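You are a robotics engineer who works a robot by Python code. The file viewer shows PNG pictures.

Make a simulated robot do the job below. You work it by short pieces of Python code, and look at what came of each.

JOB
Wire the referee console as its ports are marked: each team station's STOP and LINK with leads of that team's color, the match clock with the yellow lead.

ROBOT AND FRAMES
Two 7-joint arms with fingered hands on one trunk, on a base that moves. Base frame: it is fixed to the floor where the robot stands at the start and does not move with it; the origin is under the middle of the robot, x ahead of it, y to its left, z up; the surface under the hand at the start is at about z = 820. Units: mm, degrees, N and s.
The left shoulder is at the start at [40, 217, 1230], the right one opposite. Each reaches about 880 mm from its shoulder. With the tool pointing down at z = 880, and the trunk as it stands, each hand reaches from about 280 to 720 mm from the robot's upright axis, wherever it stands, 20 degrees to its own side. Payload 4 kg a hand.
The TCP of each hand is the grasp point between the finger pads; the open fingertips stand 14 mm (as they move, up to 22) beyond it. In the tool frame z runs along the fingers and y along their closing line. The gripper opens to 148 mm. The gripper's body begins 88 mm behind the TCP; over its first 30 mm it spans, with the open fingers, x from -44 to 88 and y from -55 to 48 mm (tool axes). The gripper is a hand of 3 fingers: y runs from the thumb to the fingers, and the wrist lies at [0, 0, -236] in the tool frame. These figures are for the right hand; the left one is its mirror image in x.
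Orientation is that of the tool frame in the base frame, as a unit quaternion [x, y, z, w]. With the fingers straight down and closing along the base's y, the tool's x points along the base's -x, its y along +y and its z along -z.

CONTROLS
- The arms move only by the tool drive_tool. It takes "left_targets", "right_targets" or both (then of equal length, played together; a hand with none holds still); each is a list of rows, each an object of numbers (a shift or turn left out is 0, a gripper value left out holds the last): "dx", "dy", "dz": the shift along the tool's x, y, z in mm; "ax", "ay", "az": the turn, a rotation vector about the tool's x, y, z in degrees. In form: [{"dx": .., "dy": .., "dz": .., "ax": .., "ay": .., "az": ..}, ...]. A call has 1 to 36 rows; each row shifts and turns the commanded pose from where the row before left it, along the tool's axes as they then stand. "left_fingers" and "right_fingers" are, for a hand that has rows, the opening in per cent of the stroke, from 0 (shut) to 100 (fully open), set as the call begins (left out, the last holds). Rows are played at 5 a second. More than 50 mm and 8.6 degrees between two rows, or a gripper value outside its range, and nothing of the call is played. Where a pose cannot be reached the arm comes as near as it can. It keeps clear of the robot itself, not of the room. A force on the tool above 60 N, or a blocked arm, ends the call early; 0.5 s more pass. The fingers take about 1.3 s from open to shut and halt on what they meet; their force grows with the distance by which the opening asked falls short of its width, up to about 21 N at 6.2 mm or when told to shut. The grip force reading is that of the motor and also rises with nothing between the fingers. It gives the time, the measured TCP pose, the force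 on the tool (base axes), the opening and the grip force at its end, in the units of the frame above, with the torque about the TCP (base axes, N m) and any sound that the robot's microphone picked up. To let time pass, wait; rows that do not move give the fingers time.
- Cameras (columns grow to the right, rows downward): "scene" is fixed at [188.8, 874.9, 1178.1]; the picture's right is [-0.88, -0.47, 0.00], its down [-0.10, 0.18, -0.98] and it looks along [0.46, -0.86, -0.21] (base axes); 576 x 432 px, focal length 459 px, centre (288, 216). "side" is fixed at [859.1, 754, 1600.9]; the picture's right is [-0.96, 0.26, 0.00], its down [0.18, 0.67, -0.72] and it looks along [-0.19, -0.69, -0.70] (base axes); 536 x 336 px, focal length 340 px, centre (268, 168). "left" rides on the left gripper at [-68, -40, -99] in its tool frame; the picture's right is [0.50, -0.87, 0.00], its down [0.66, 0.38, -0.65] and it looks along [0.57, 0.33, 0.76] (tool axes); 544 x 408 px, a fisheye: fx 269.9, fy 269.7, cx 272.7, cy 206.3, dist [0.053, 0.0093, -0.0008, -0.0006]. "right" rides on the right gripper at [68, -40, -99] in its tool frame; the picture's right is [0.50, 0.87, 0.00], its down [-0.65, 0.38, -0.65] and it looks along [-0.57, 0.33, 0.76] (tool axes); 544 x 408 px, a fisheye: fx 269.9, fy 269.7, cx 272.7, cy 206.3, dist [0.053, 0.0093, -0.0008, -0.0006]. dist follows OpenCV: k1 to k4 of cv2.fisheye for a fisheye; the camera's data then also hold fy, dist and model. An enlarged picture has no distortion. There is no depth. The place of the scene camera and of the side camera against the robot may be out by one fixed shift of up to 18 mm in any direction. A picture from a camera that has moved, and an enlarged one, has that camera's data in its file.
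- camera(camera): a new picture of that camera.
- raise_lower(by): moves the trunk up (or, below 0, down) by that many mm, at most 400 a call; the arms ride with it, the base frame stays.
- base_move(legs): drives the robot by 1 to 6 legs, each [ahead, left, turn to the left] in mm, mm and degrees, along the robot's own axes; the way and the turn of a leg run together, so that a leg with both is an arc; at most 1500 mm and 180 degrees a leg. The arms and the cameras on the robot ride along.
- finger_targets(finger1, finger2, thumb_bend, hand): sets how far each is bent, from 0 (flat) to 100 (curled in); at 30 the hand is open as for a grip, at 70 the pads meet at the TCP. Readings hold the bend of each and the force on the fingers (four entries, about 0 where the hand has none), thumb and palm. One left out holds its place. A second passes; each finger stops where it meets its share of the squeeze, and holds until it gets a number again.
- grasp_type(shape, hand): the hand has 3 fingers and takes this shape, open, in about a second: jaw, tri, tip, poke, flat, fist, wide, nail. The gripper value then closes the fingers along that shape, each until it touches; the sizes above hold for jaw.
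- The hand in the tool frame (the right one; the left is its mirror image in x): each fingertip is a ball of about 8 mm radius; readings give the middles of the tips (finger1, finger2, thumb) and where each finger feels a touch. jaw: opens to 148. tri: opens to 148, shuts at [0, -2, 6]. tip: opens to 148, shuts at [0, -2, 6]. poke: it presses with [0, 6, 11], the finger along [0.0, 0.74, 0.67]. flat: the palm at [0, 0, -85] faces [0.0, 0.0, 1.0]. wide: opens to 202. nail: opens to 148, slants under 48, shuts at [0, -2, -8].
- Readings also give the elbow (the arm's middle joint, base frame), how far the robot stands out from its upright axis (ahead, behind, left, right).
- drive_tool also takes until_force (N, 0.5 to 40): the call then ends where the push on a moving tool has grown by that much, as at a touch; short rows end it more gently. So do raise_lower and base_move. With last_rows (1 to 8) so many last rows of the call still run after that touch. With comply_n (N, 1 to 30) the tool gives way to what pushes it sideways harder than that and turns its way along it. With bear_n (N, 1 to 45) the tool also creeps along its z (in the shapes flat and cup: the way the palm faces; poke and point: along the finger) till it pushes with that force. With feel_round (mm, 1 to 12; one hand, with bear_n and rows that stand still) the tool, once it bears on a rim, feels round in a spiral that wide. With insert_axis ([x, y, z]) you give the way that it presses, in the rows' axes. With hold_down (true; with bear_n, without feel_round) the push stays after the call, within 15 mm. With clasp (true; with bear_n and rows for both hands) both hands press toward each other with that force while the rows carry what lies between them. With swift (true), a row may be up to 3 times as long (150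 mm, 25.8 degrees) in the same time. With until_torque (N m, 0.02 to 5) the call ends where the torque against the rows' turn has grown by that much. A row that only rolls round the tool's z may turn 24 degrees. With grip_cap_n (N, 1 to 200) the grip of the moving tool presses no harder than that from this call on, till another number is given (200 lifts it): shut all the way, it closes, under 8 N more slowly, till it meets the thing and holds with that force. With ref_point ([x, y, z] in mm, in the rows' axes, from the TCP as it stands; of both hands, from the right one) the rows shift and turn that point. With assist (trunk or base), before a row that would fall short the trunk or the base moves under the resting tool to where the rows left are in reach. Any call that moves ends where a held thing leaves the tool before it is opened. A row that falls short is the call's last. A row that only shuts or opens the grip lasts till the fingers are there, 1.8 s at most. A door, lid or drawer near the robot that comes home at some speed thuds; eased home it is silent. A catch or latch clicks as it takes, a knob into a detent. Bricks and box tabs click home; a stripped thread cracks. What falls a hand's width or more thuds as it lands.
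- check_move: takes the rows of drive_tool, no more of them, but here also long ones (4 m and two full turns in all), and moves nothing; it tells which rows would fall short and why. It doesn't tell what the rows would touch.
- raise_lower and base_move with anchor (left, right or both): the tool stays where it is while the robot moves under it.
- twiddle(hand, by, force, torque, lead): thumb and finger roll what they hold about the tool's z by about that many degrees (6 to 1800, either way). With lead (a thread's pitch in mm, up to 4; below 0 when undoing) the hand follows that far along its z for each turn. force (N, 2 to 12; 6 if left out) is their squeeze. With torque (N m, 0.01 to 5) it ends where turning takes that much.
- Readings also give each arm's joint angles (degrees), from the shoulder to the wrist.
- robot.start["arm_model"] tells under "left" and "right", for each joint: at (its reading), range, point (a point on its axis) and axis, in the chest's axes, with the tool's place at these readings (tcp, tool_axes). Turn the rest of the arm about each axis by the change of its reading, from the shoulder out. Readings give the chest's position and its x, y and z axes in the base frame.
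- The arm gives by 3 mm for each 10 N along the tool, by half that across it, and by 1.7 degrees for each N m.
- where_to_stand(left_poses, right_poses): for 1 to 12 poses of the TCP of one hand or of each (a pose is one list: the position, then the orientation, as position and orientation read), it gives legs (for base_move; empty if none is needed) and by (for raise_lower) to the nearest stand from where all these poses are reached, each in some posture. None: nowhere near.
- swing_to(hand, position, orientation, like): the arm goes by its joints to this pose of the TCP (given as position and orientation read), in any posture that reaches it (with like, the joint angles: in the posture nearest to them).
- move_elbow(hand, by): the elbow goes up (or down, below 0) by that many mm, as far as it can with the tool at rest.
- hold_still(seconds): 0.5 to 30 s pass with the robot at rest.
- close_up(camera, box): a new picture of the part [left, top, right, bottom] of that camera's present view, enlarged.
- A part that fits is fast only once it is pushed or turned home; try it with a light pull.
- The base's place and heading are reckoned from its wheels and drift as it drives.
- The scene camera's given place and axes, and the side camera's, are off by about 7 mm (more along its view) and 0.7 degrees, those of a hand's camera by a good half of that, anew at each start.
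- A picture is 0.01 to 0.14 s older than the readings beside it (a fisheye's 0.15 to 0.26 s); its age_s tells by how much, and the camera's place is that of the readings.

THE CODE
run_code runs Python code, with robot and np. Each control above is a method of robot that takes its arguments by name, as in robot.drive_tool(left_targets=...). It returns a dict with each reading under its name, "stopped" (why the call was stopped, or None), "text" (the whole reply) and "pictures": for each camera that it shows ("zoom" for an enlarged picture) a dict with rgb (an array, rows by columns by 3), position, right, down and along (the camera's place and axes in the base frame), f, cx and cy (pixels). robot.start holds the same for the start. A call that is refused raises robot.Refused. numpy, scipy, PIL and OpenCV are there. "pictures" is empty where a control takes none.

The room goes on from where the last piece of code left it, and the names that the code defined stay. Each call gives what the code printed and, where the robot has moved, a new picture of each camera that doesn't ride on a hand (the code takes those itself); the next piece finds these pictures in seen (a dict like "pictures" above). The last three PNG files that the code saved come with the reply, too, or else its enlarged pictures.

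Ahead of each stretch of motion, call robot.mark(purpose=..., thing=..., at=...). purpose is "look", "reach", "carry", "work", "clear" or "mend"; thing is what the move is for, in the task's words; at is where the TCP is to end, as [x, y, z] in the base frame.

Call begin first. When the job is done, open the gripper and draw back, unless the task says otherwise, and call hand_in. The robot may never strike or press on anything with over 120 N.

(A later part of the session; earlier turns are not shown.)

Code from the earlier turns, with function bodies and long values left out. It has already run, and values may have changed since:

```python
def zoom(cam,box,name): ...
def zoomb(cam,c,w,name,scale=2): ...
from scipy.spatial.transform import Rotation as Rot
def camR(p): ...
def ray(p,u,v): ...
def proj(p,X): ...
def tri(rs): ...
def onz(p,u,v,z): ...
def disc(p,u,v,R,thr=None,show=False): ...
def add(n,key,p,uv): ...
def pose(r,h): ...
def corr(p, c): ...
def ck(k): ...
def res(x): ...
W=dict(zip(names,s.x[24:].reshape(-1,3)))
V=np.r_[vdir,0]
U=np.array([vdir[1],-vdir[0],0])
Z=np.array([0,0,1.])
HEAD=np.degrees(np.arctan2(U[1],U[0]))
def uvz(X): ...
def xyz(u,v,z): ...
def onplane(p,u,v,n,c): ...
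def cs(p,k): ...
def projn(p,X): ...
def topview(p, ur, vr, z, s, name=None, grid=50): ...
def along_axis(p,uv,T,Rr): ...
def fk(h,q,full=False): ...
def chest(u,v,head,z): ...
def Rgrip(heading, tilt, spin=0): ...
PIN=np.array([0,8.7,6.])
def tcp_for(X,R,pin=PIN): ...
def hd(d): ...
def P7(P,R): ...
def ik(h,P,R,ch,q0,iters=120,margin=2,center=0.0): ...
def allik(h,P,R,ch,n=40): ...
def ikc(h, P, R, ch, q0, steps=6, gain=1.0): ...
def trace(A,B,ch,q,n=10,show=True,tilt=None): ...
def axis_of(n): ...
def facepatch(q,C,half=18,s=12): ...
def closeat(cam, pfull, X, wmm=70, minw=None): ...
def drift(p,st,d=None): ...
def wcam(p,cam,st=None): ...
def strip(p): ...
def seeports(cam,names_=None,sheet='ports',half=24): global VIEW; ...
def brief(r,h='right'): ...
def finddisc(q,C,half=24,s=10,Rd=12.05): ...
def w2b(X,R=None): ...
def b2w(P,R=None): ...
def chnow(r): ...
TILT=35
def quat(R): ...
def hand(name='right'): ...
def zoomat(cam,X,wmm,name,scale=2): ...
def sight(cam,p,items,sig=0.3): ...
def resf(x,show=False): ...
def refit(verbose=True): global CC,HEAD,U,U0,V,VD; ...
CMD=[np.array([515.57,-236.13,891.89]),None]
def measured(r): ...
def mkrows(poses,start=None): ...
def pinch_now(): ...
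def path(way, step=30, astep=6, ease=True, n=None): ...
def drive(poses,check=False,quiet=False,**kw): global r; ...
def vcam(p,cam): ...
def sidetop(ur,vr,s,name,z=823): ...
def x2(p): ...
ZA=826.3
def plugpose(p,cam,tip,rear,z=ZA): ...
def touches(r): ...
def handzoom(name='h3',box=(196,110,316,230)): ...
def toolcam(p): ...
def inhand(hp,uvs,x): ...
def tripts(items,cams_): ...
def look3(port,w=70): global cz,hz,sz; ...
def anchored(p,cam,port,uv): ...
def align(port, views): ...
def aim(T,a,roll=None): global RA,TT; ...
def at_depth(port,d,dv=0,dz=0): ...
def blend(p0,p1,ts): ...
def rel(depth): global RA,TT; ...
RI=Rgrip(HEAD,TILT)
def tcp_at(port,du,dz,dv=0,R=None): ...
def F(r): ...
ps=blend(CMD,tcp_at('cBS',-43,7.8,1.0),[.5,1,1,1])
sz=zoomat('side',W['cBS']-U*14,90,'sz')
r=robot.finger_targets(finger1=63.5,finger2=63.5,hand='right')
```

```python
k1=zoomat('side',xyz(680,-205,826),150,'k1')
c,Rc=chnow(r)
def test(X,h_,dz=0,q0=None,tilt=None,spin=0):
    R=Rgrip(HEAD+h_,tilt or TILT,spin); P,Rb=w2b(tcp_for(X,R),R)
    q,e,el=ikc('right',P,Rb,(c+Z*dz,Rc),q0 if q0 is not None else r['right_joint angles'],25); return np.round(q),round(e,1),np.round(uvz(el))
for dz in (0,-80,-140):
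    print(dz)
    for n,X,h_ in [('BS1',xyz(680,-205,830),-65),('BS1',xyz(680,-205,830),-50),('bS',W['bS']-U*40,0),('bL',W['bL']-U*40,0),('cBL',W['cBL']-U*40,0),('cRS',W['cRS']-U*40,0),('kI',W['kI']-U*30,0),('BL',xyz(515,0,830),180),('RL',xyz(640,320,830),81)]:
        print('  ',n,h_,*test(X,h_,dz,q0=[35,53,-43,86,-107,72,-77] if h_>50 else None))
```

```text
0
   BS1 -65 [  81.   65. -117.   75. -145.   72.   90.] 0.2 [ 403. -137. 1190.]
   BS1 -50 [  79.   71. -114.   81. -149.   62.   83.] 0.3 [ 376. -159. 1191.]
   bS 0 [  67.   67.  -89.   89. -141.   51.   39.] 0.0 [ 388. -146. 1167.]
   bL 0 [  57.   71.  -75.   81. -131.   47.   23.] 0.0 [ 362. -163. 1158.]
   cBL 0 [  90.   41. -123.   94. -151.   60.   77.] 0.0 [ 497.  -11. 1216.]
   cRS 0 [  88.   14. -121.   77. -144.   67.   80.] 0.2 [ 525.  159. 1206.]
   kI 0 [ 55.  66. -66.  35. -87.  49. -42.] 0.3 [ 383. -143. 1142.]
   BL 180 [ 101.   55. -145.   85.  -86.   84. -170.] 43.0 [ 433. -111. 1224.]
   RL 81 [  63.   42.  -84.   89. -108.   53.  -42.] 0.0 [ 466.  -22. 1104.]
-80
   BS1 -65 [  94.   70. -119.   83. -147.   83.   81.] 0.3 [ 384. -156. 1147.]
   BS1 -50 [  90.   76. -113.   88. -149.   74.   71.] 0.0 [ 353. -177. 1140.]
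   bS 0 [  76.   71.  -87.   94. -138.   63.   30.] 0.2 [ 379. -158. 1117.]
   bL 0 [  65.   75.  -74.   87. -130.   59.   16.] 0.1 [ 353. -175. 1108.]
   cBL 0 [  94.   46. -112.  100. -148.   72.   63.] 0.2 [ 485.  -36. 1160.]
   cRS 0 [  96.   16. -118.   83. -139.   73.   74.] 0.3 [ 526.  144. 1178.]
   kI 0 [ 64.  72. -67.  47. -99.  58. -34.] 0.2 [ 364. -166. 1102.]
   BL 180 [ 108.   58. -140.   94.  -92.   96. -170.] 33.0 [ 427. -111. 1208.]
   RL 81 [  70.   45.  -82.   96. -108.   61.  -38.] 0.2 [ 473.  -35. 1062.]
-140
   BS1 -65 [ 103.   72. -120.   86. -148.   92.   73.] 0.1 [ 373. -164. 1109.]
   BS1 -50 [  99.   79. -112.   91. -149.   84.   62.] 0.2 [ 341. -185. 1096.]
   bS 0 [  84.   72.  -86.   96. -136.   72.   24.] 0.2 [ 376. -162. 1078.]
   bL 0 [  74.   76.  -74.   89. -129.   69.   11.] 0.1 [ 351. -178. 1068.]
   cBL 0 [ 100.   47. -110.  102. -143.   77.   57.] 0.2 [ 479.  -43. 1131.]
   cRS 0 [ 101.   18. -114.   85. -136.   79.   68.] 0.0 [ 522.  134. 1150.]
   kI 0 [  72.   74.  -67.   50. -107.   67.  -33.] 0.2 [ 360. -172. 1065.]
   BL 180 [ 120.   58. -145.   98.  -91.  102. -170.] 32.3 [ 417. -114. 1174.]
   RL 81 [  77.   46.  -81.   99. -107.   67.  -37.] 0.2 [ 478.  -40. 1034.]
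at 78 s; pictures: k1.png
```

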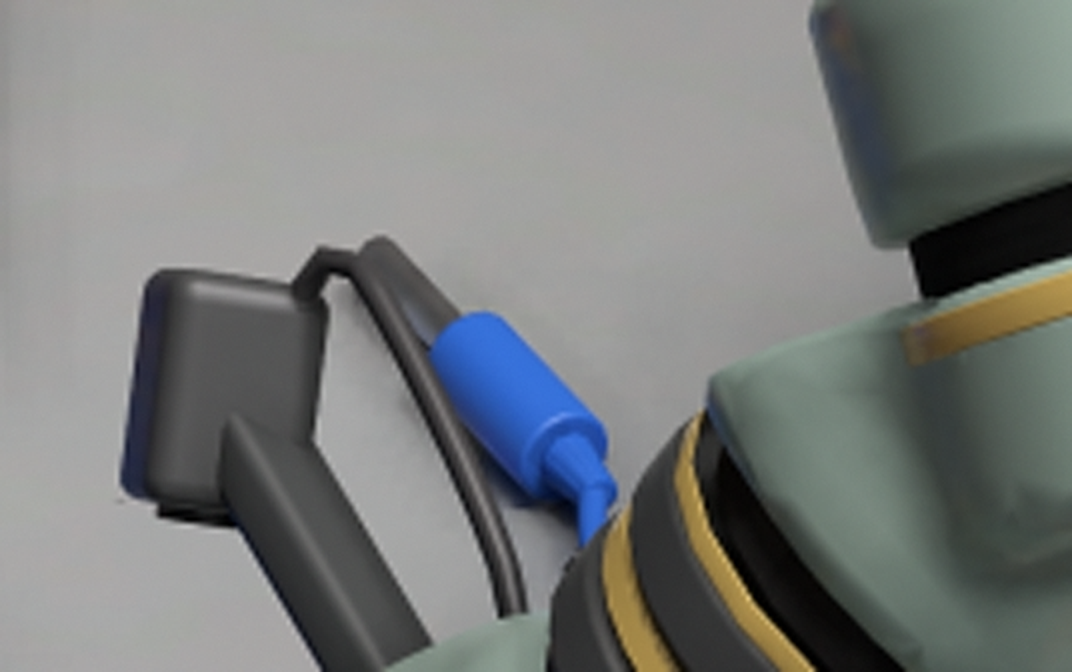

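```python
T,a=plugpose(k1,'side',(374,245),(601,492))
G=T-a*48; G[2]=829.9; RG=Rgrip(hd(a),TILT)
def swingplan(X,R,like,steps=25):
    P,Rb=w2b(tcp_for(X,R),R); c,Rc=chnow(r); q,e,el=ikc('right',P,Rb,(c,Rc),like,steps); print('q',np.round(q),round(e,1),'elbow',np.round(uvz(el)))
    for t in np.linspace(0,1,7):
        qq=np.array(r['right_joint angles'])*(1-t)+q*t; p,Rt,pts,_=fk('right',qq,True); print('   ',np.round(uvz(b2w(c+Rc@(p+Rt@PIN)))),np.round(uvz(b2w(c+Rc@pts[3]))))
    return P,Rb,q
def swing(P,Rb,q):
    global r
    r=robot.swing_to(hand='right',position=list(map(float,P)),orientation=quat(Rb),like=list(map(float,q))); CMD[:]=[P,Rb]; brief(r)
    Pm,Rm=measured(r); print('   meas-cmd',Pm-P,np.degrees(Rot.from_matrix(Rm@Rb.T).as_rotvec()))
Xp,Rw=pinch_now()
drive(path([(Xp+Z*30-U*14,Rw),(Xp+Z*52-U*35-V*15,Rw)],step=18),quiet=True)
robot.mark(purpose='reach',thing='blue STOP lead, second plug',at=list(map(float,w2b(G-RG@PIN))))
sp=swingplan(G+Z*45,RG,[81,65,-117,75,-145,72,90],3)
```

```text
tip [ 702.3  -227.74  826.3 ] heading -63.3 len 67.7
   pinch uvz [701.5  105.74 911.24] meas-cmd [-0.9   0.89 -1.88] rot [-0.19 -0.45  0.09]
q [  89.   67. -120.   83. -147.   79.   87.] 0.1 elbow [ 397. -146. 1215.]
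    [697. 106. 915.] [ 412. -127. 1147.]
    [701.  66. 898.] [ 412. -131. 1160.]
    [703.  21. 885.] [ 411. -135. 1172.]
    [703. -27. 876.] [ 408. -140. 1184.]
    [699. -78. 872.] [ 405. -145. 1195.]
    [ 692. -131.  872.] [ 400. -150. 1206.]
    [ 681. -185.  875.] [ 395. -156. 1215.]
at 79 s; pictures: scene, side
```

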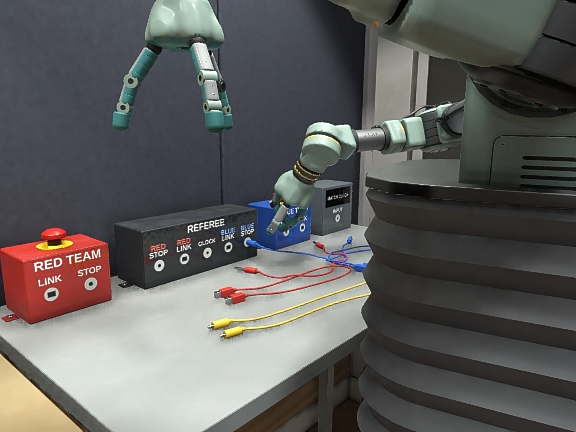

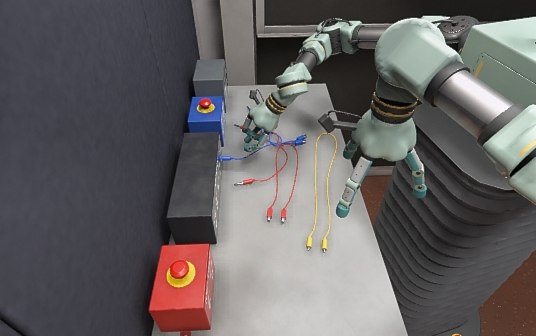

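```python
swing(*sp)
h3=zoomat('right',G+a*12,110,'h3'); hand();
```

```text
t 80.9 stop None P [ 628.  -323.9  885.7] uvz [ 683.82 -177.99  885.7 ] F [1.0, 0.1, 0.4] T [-0.02, 0.0, 0.0] q [  87.   69. -115.   85. -150.   81.   86.] base [143.7, 308.8, 1.0]
   bend [63.0, 63.0, 99.0] ff [0.1, 0.1, 0.0, 0.0, 0.1, 0.0] tips [[17.2, 11.3, 6.3], [-17.8, 9.7, 6.4], [-0.1, 28.2, -38.3]] grip 0.0
   meas-cmd [ 0.08  0.91 -0.21] [ 0.04 -0.22  0.14]
at 81 s; pictures: scene, side, h3.png, right.png
```

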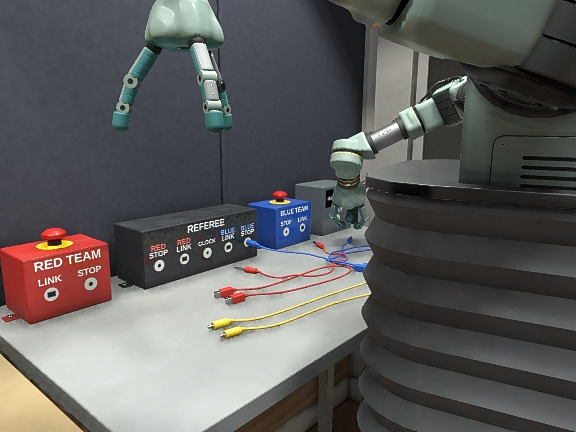

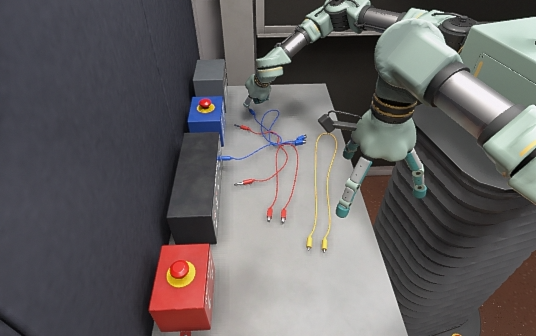

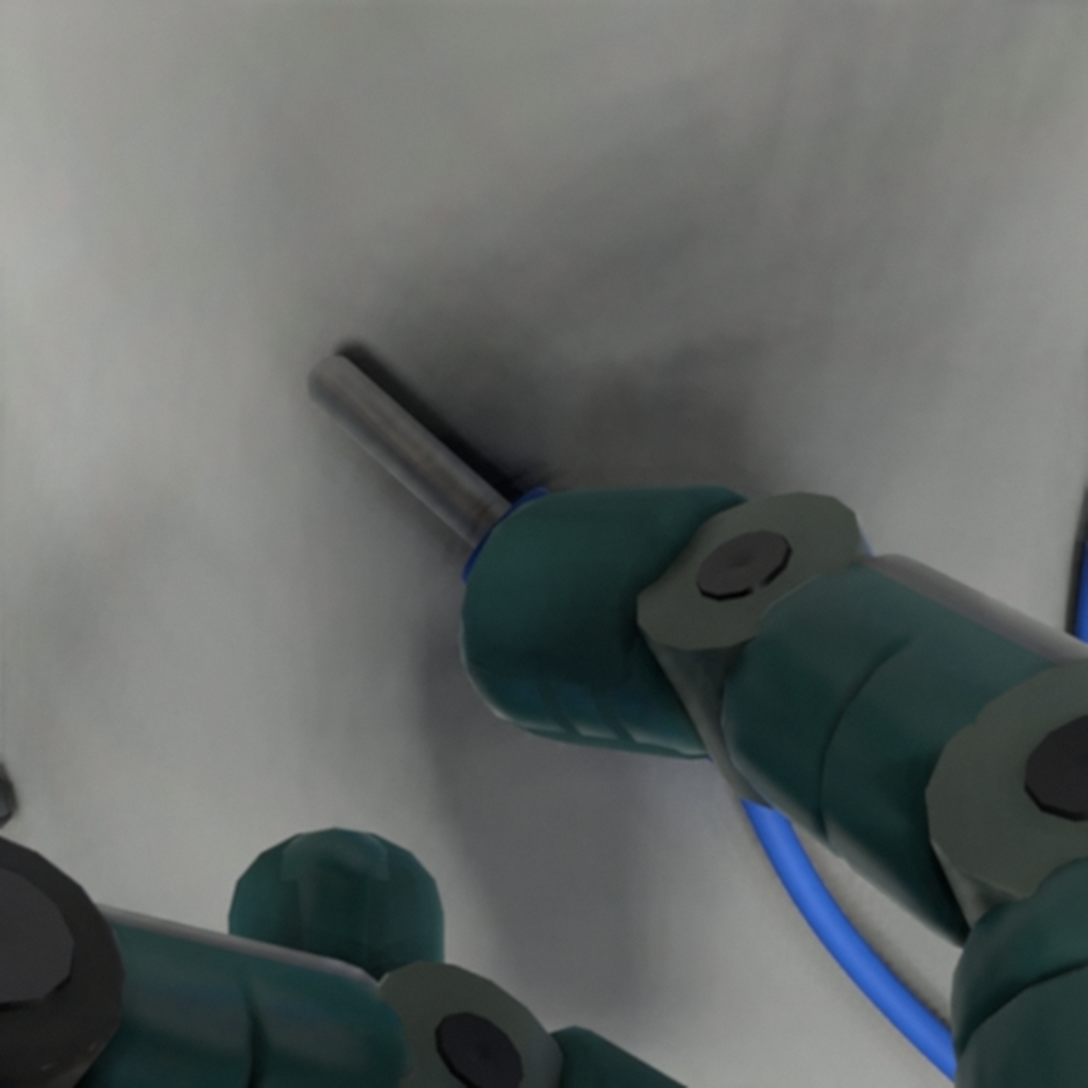

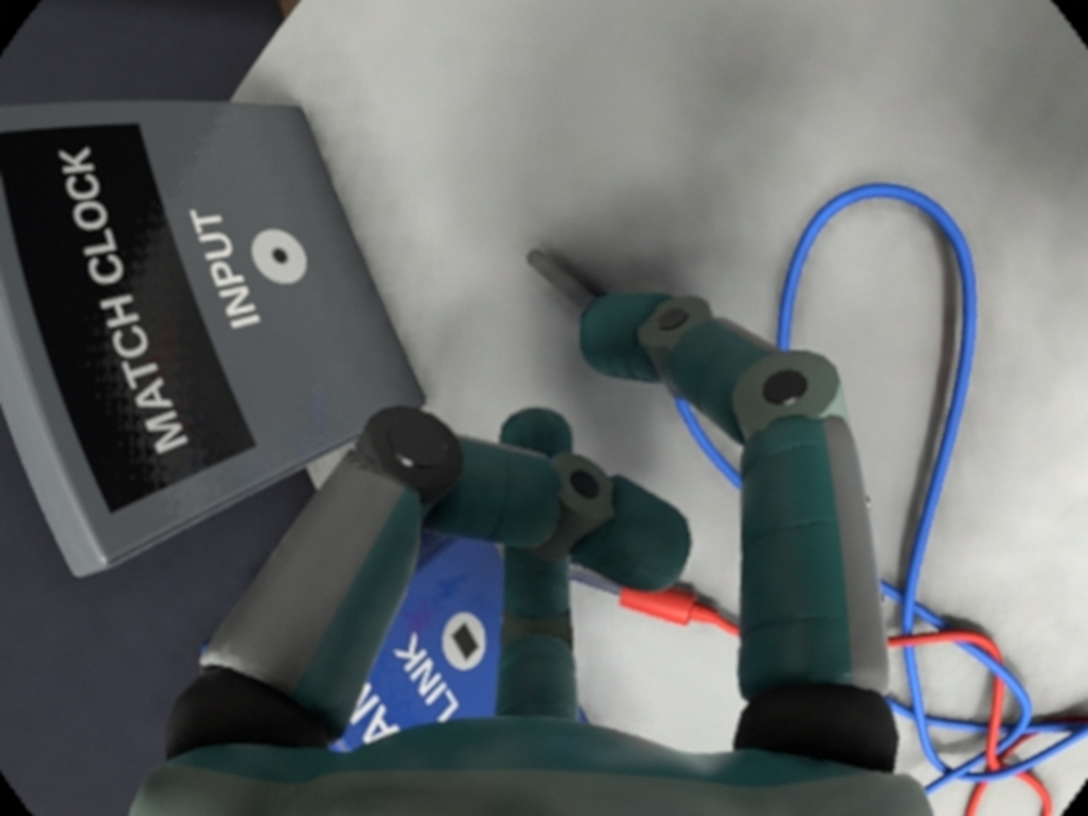

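```python
T2=onz(wcam(h3,'right'),316,368,ZA); print(uvz(T2),uvz(T))
def grab(T,a,back=48,z=829.7,hover=12,num=73):
    global r,G,RG,h3
    G=T-a*back; G[2]=z; RG=Rgrip(hd(a),TILT)
    Xp,Rw=pinch_now(); h=Xp[2]-z
    way=[(G+Z*min(hover,h*0.6),RG),(G,RG)]
    ps=path(way,step=max(4,h/6))
    # slow last millimetres
    ps=[p for p in ps if (b2w(*p)[0]+RG@PIN)[2]>z+4]+[w2b(G+Z*k-RG@PIN,RG) for k in (2.5,0.8,0)]
    drive(ps)
    if r['stopped'] or r['right_ft_force'][2]>4.5: print('NOT CLOSED'); return
    r=robot.finger_targets(finger1=num,finger2=num,hand='right'); brief(r); touches(r)
    h3=handzoom()
grab((T2*2+T)/3,a)
```

```text
[ 700.69 -227.5   826.3 ] [ 702.3  -227.74  826.3 ]
t 83.3 stop None P [ 628.  -322.4  840.6] uvz [ 683.49 -176.52  840.6 ] F [0.1, 0.7, 0.9] T [-0.01, 0.03, 0.02] q [  80.   66. -113.   81. -150.   75.   91.] base [143.7, 308.8, 1.0]
   bend [63.0, 63.0, 100.0] ff [0.7, 0.1, 0.0, 0.0, 0.0, 0.1] tips [[18.1, 9.9, 5.6], [-17.8, 9.7, 6.4], [-0.1, 28.2, -38.3]] grip 0.3
   > right_touch: [[14.9, 12.8, 15.5], -, -]
   > right joints allow a turn about the tool's z of: [90.0, -270.0]
   pinch uvz [ 680.93 -183.99  829.85] meas-cmd [1.45 0.43 0.15] rot [-0.01  0.05  0.16]
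t 84.5 stop None P [ 627.9 -322.6  840.3] uvz [ 683.44 -176.74  840.3 ] F [-0.4, 0.5, 0.0] T [0.02, -0.03, 0.01] q [  79.   66. -113.   81. -150.   75.   91.] base [143.7, 308.8, 1.0]
   bend [67.0, 68.0, 100.0] ff [5.1, 5.2, 0.0, 0.0, 0.0, 0.0] tips [[11.3, 4.2, 7.0], [-11.1, 3.2, 5.6], [0.1, 28.5, -39.6]] grip 4.9
   > right_touch: [[6.6, 5.6, 9.1], [-6.0, 5.6, 8.5], -]
   touch x 6.6 down 10.7 fwd 0.6
   touch x -6.0 down 10.2 fwd 0.3
at 85 s; pictures: scene, side, h3.png
```

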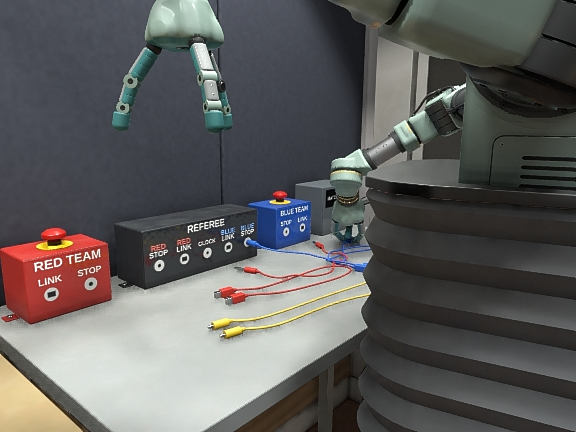

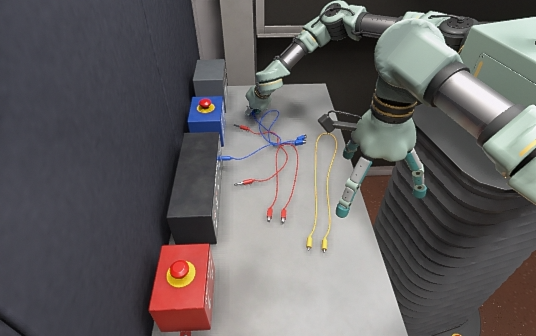

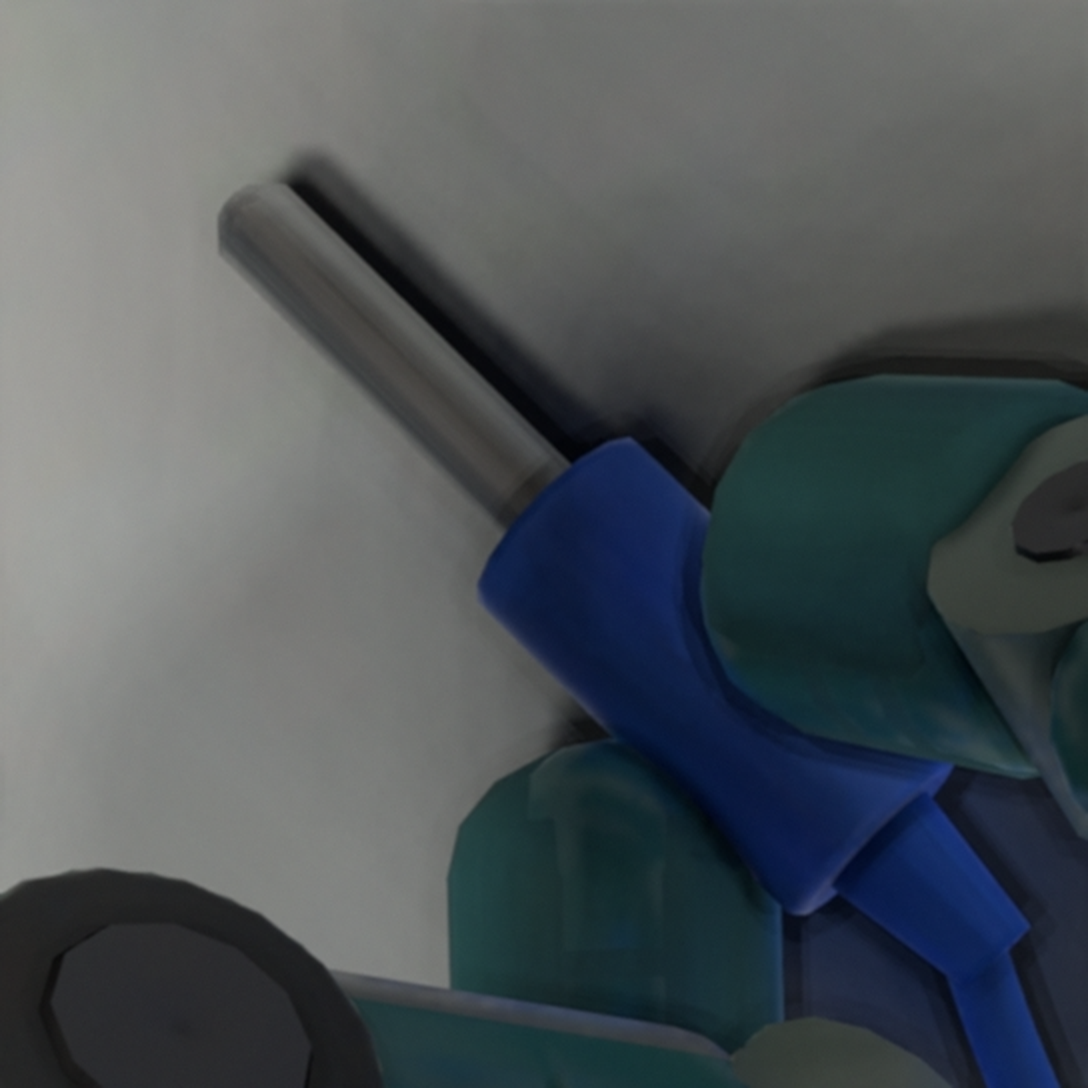

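```python
PORT='bS'
robot.mark(purpose='carry',thing='blue STOP lead, second plug',at=list(map(float,tcp_at(PORT,-58,12)[0])))
Xp,Rw=pinch_now()
pre=W[PORT]-U*62+Z*2.3
ps=path([(Xp+Z*22+V*3,Rw),(xyz(700,-95,872),Rgrip(HEAD-25,TILT)),(pre,RI)],step=24,astep=5.5)
print(len(ps)); drive(ps,check=True); drive(ps); touches(r); look3(PORT)
```

```text
16
check: every row is in reach
right fingertips at the last pose, as now bent (base frame): [[703.0, -187.0, 867.0], [709.0, -165.0, 869.0], [661.0, -165.0, 893.0]]
t 88.3 stop None P [ 705.2 -176.3  873.9] uvz [726.7  -17.03 873.9 ] F [-0.1, -0.2, -1.1] T [0.03, 0.0, 0.03] q [  88.   69. -118.   96. -143.   45.   54.] base [143.7, 308.8, 1.0]
   bend [67.0, 68.0, 100.0] ff [5.2, 5.2, 0.0, 0.1, 0.0, 0.1] tips [[11.3, 4.2, 7.0], [-11.1, 3.2, 5.6], [0.7, 27.5, -41.6]] grip 5.2
   > right_touch: [[7.3, 5.7, 8.9], [-5.8, 5.3, 7.6], -]
   > right joints allow a turn about the tool's z of: [130.0, -240.0]
   pinch uvz [722.46 -29.3  864.31] meas-cmd [-0.13 -2.1  -1.26] rot [ 0.14  0.25 -0.14]
   touch x 7.3 down 10.6 fwd 0.4
   touch x -5.8 down 9.3 fwd 0.0
at 88 s; pictures: scene, side, hz.png, sz.png, cz.png
```

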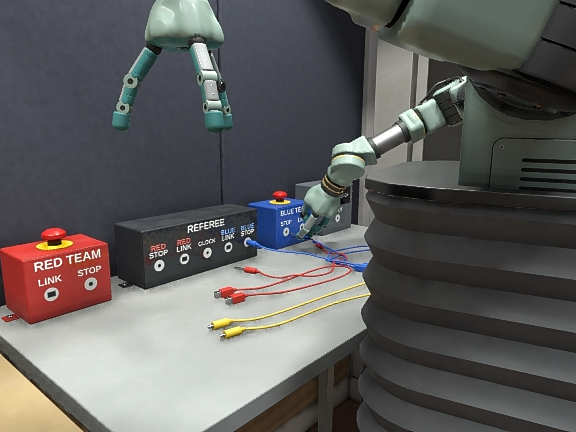

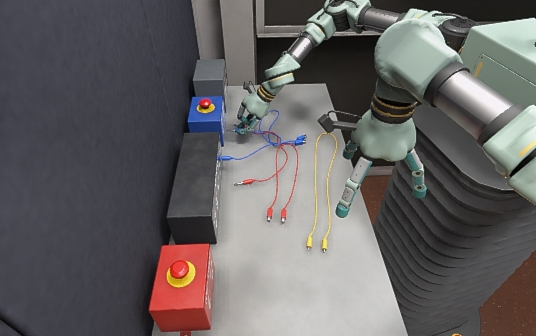

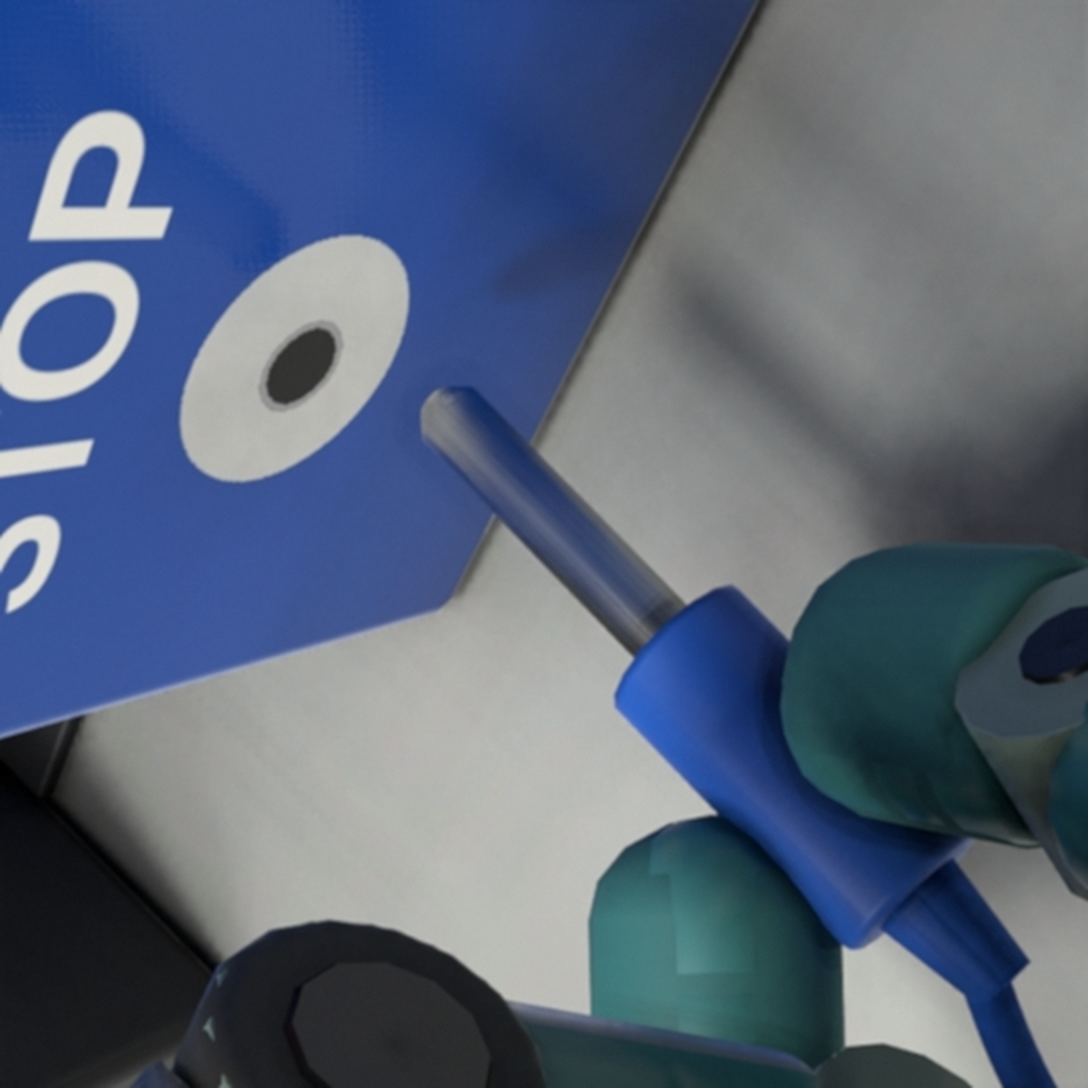

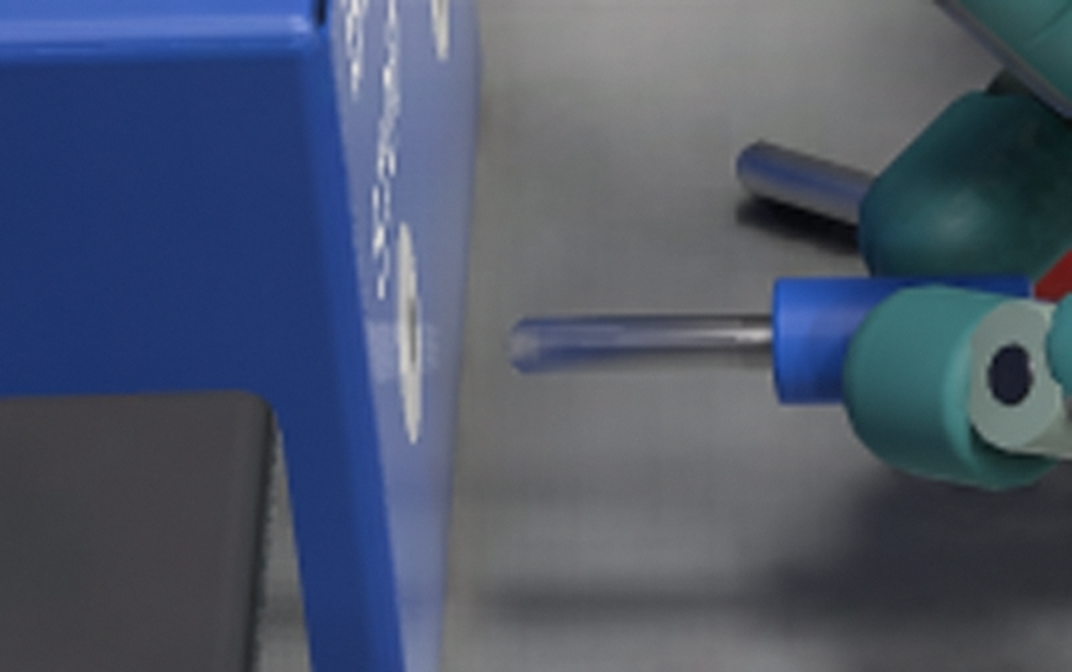

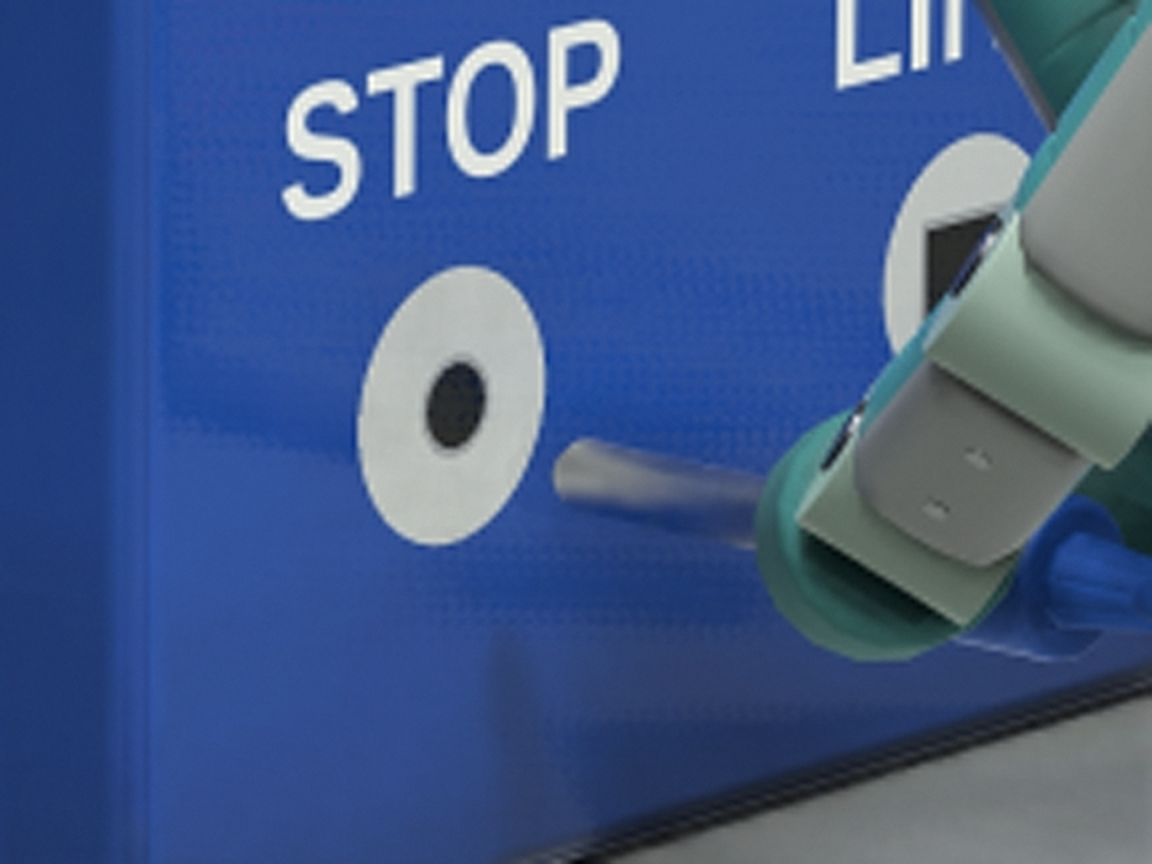

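```python
def settle(s=0.5):
    global r
    r=robot.hold_still(seconds=s); Pm,Rm=measured(r); print('   settled: meas-cmd uvz',uvz(Pm-CMD[0]),'ff',r['right_finger forces'][:2]); F(r)
settle(); look3(PORT)
```

```text
settled: meas-cmd uvz [ 0.21 -1.94 -1.2 ] ff [5.1, 5.2]
   force u,v,z [-0.11 -0.15 -0.26]
at 89 s; pictures: scene, side, hz.png, sz.png, cz.png
```

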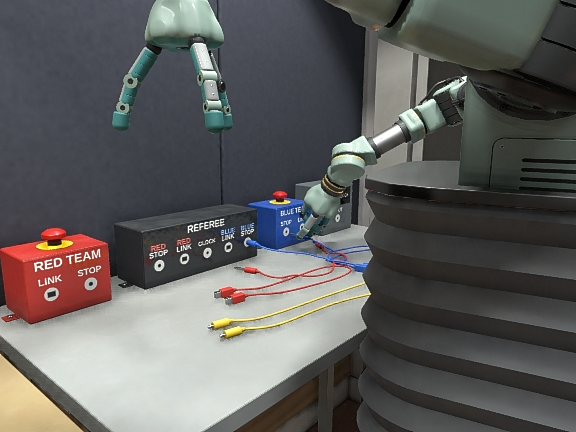

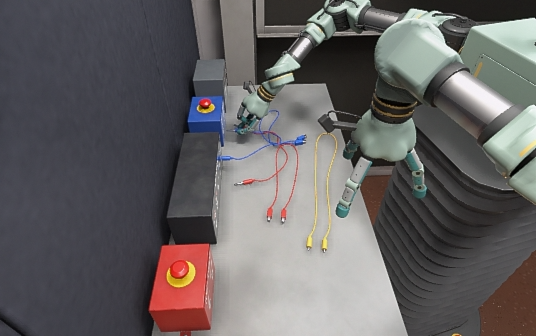

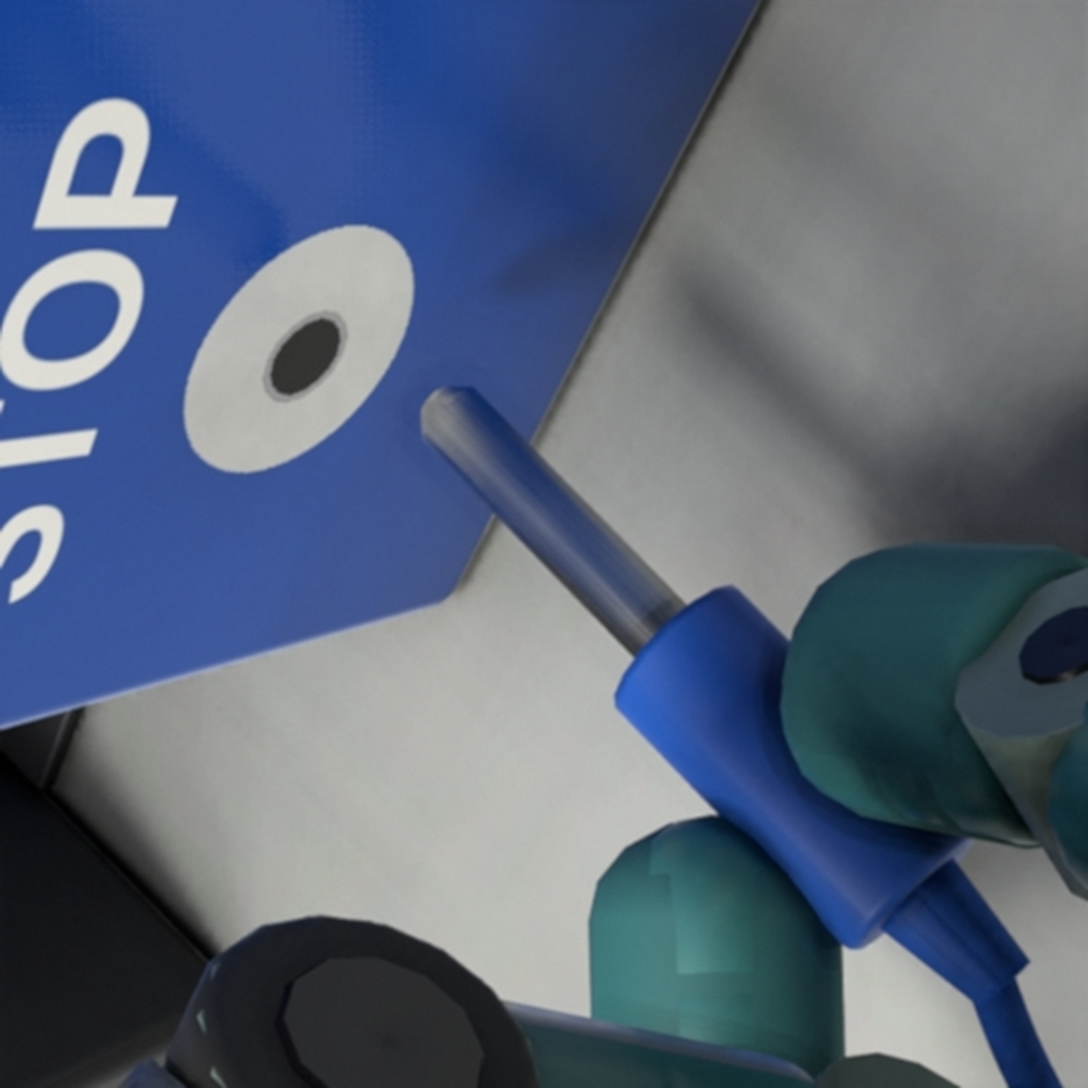

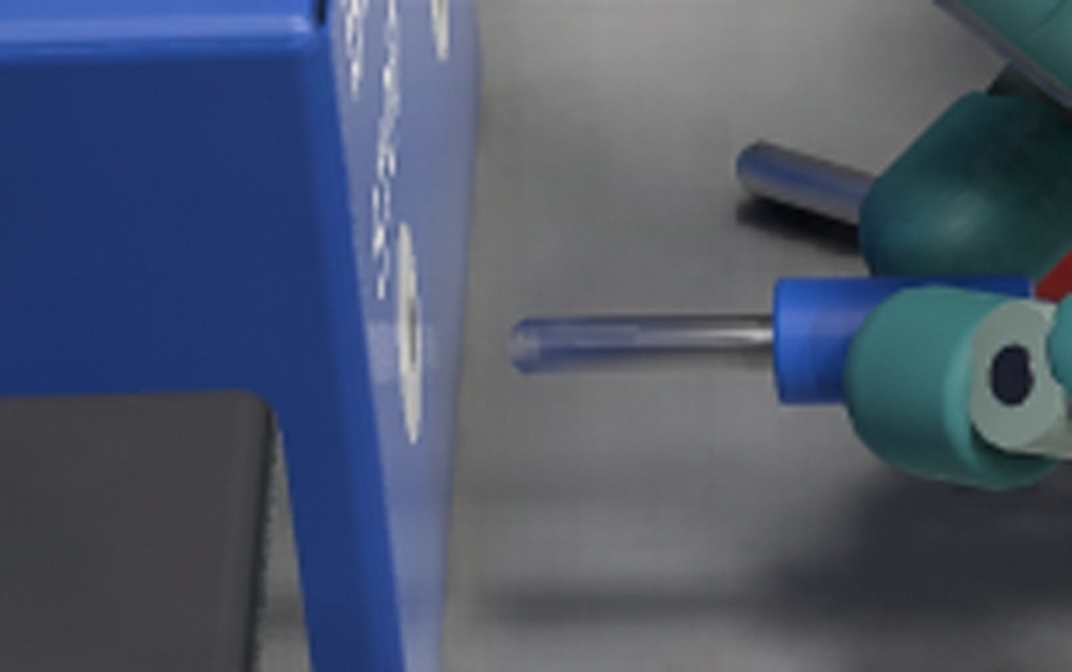

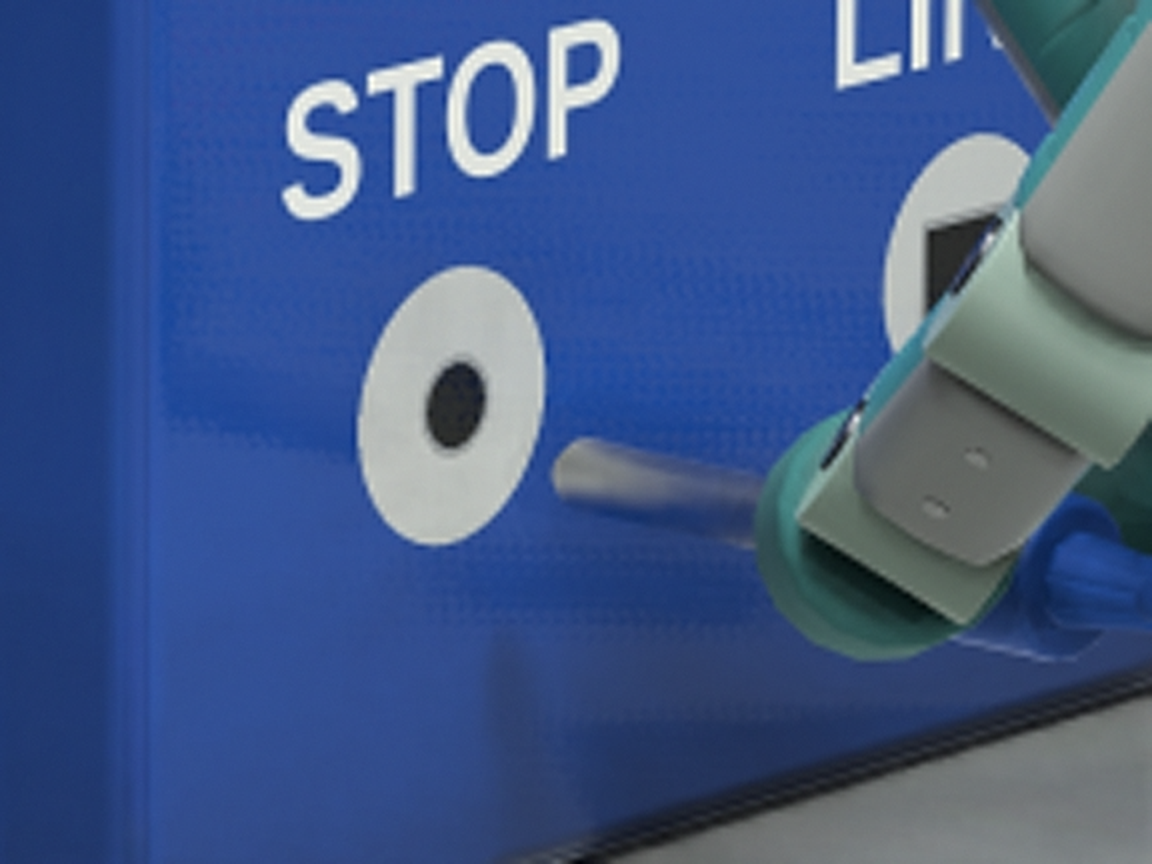

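```python
T,a=align(PORT,[(hz,'right',(306,357),(431,399),(1001,984)),(sz,'side',(409,334),(509,347),(776,342)),(cz,'scene',(456,404),(560,466),(755,512))])
def enter(port,final=13,force=3.0):
    ps=blend(CMD,at_depth(port,-4.5),[.4,.8,1])+[at_depth(port,d,0,0.2 if d>5 else 0) for d in (-3,-1.5,0,1.5,3.5,6,8.5,10.5,12,13,14) if d<=final]
    drive(ps,until_force=force); touches(r)
aim(T,a)
robot.mark(purpose='work',thing='blue STOP plug into the blue station STOP port',at=list(map(float,tcp_at(PORT,-31,9)[0])))
enter(PORT,13,3.5); look3(PORT)
```

```text
right port residual [-0.97  1.73  0.36]
   side port residual [ 0.14  0.43 -0.54]
   scene port residual [ 0.25  0.24 -0.06]
tip-port [-9.97 -2.57 -4.17] miss [0.29 0.47 0.32] yaw -2.9 pitch -0.9 plane miss [ 0.15 -0.46  0.46] | tool x 2.6 down 16.4 fwd 48.3
t 91.9 stop None P [ 727.  -181.6  878.5] uvz [749.14 -17.41 878.5 ] F [-2.6, 0.7, 0.4] T [0.0, 0.01, 0.02] q [  88.   68. -117.   90. -137.   40.   48.] base [143.7, 308.8, 1.0]
   bend [66.0, 68.0, 100.0] ff [5.5, 5.5, 0.0, 0.1, 0.0, 0.0] tips [[11.7, 5.7, 7.4], [-10.9, 4.8, 5.8], [0.7, 27.5, -41.6]] grip 5.4
   > right_touch: [[6.4, 6.9, 9.6], [-5.8, 5.2, 8.3], -]
   > right joints allow a turn about the tool's z of: [140.0, -240.0]
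   pinch uvz [744.52 -27.17 868.21] meas-cmd [-0.41  0.2  -0.93] rot [0.02 0.19 0.09]
   touch x 6.4 down 11.8 fwd -0.1
   touch x -5.8 down 9.8 fwd 0.5
at 92 s; pictures: scene, side, hz.png, sz.png, cz.png
```

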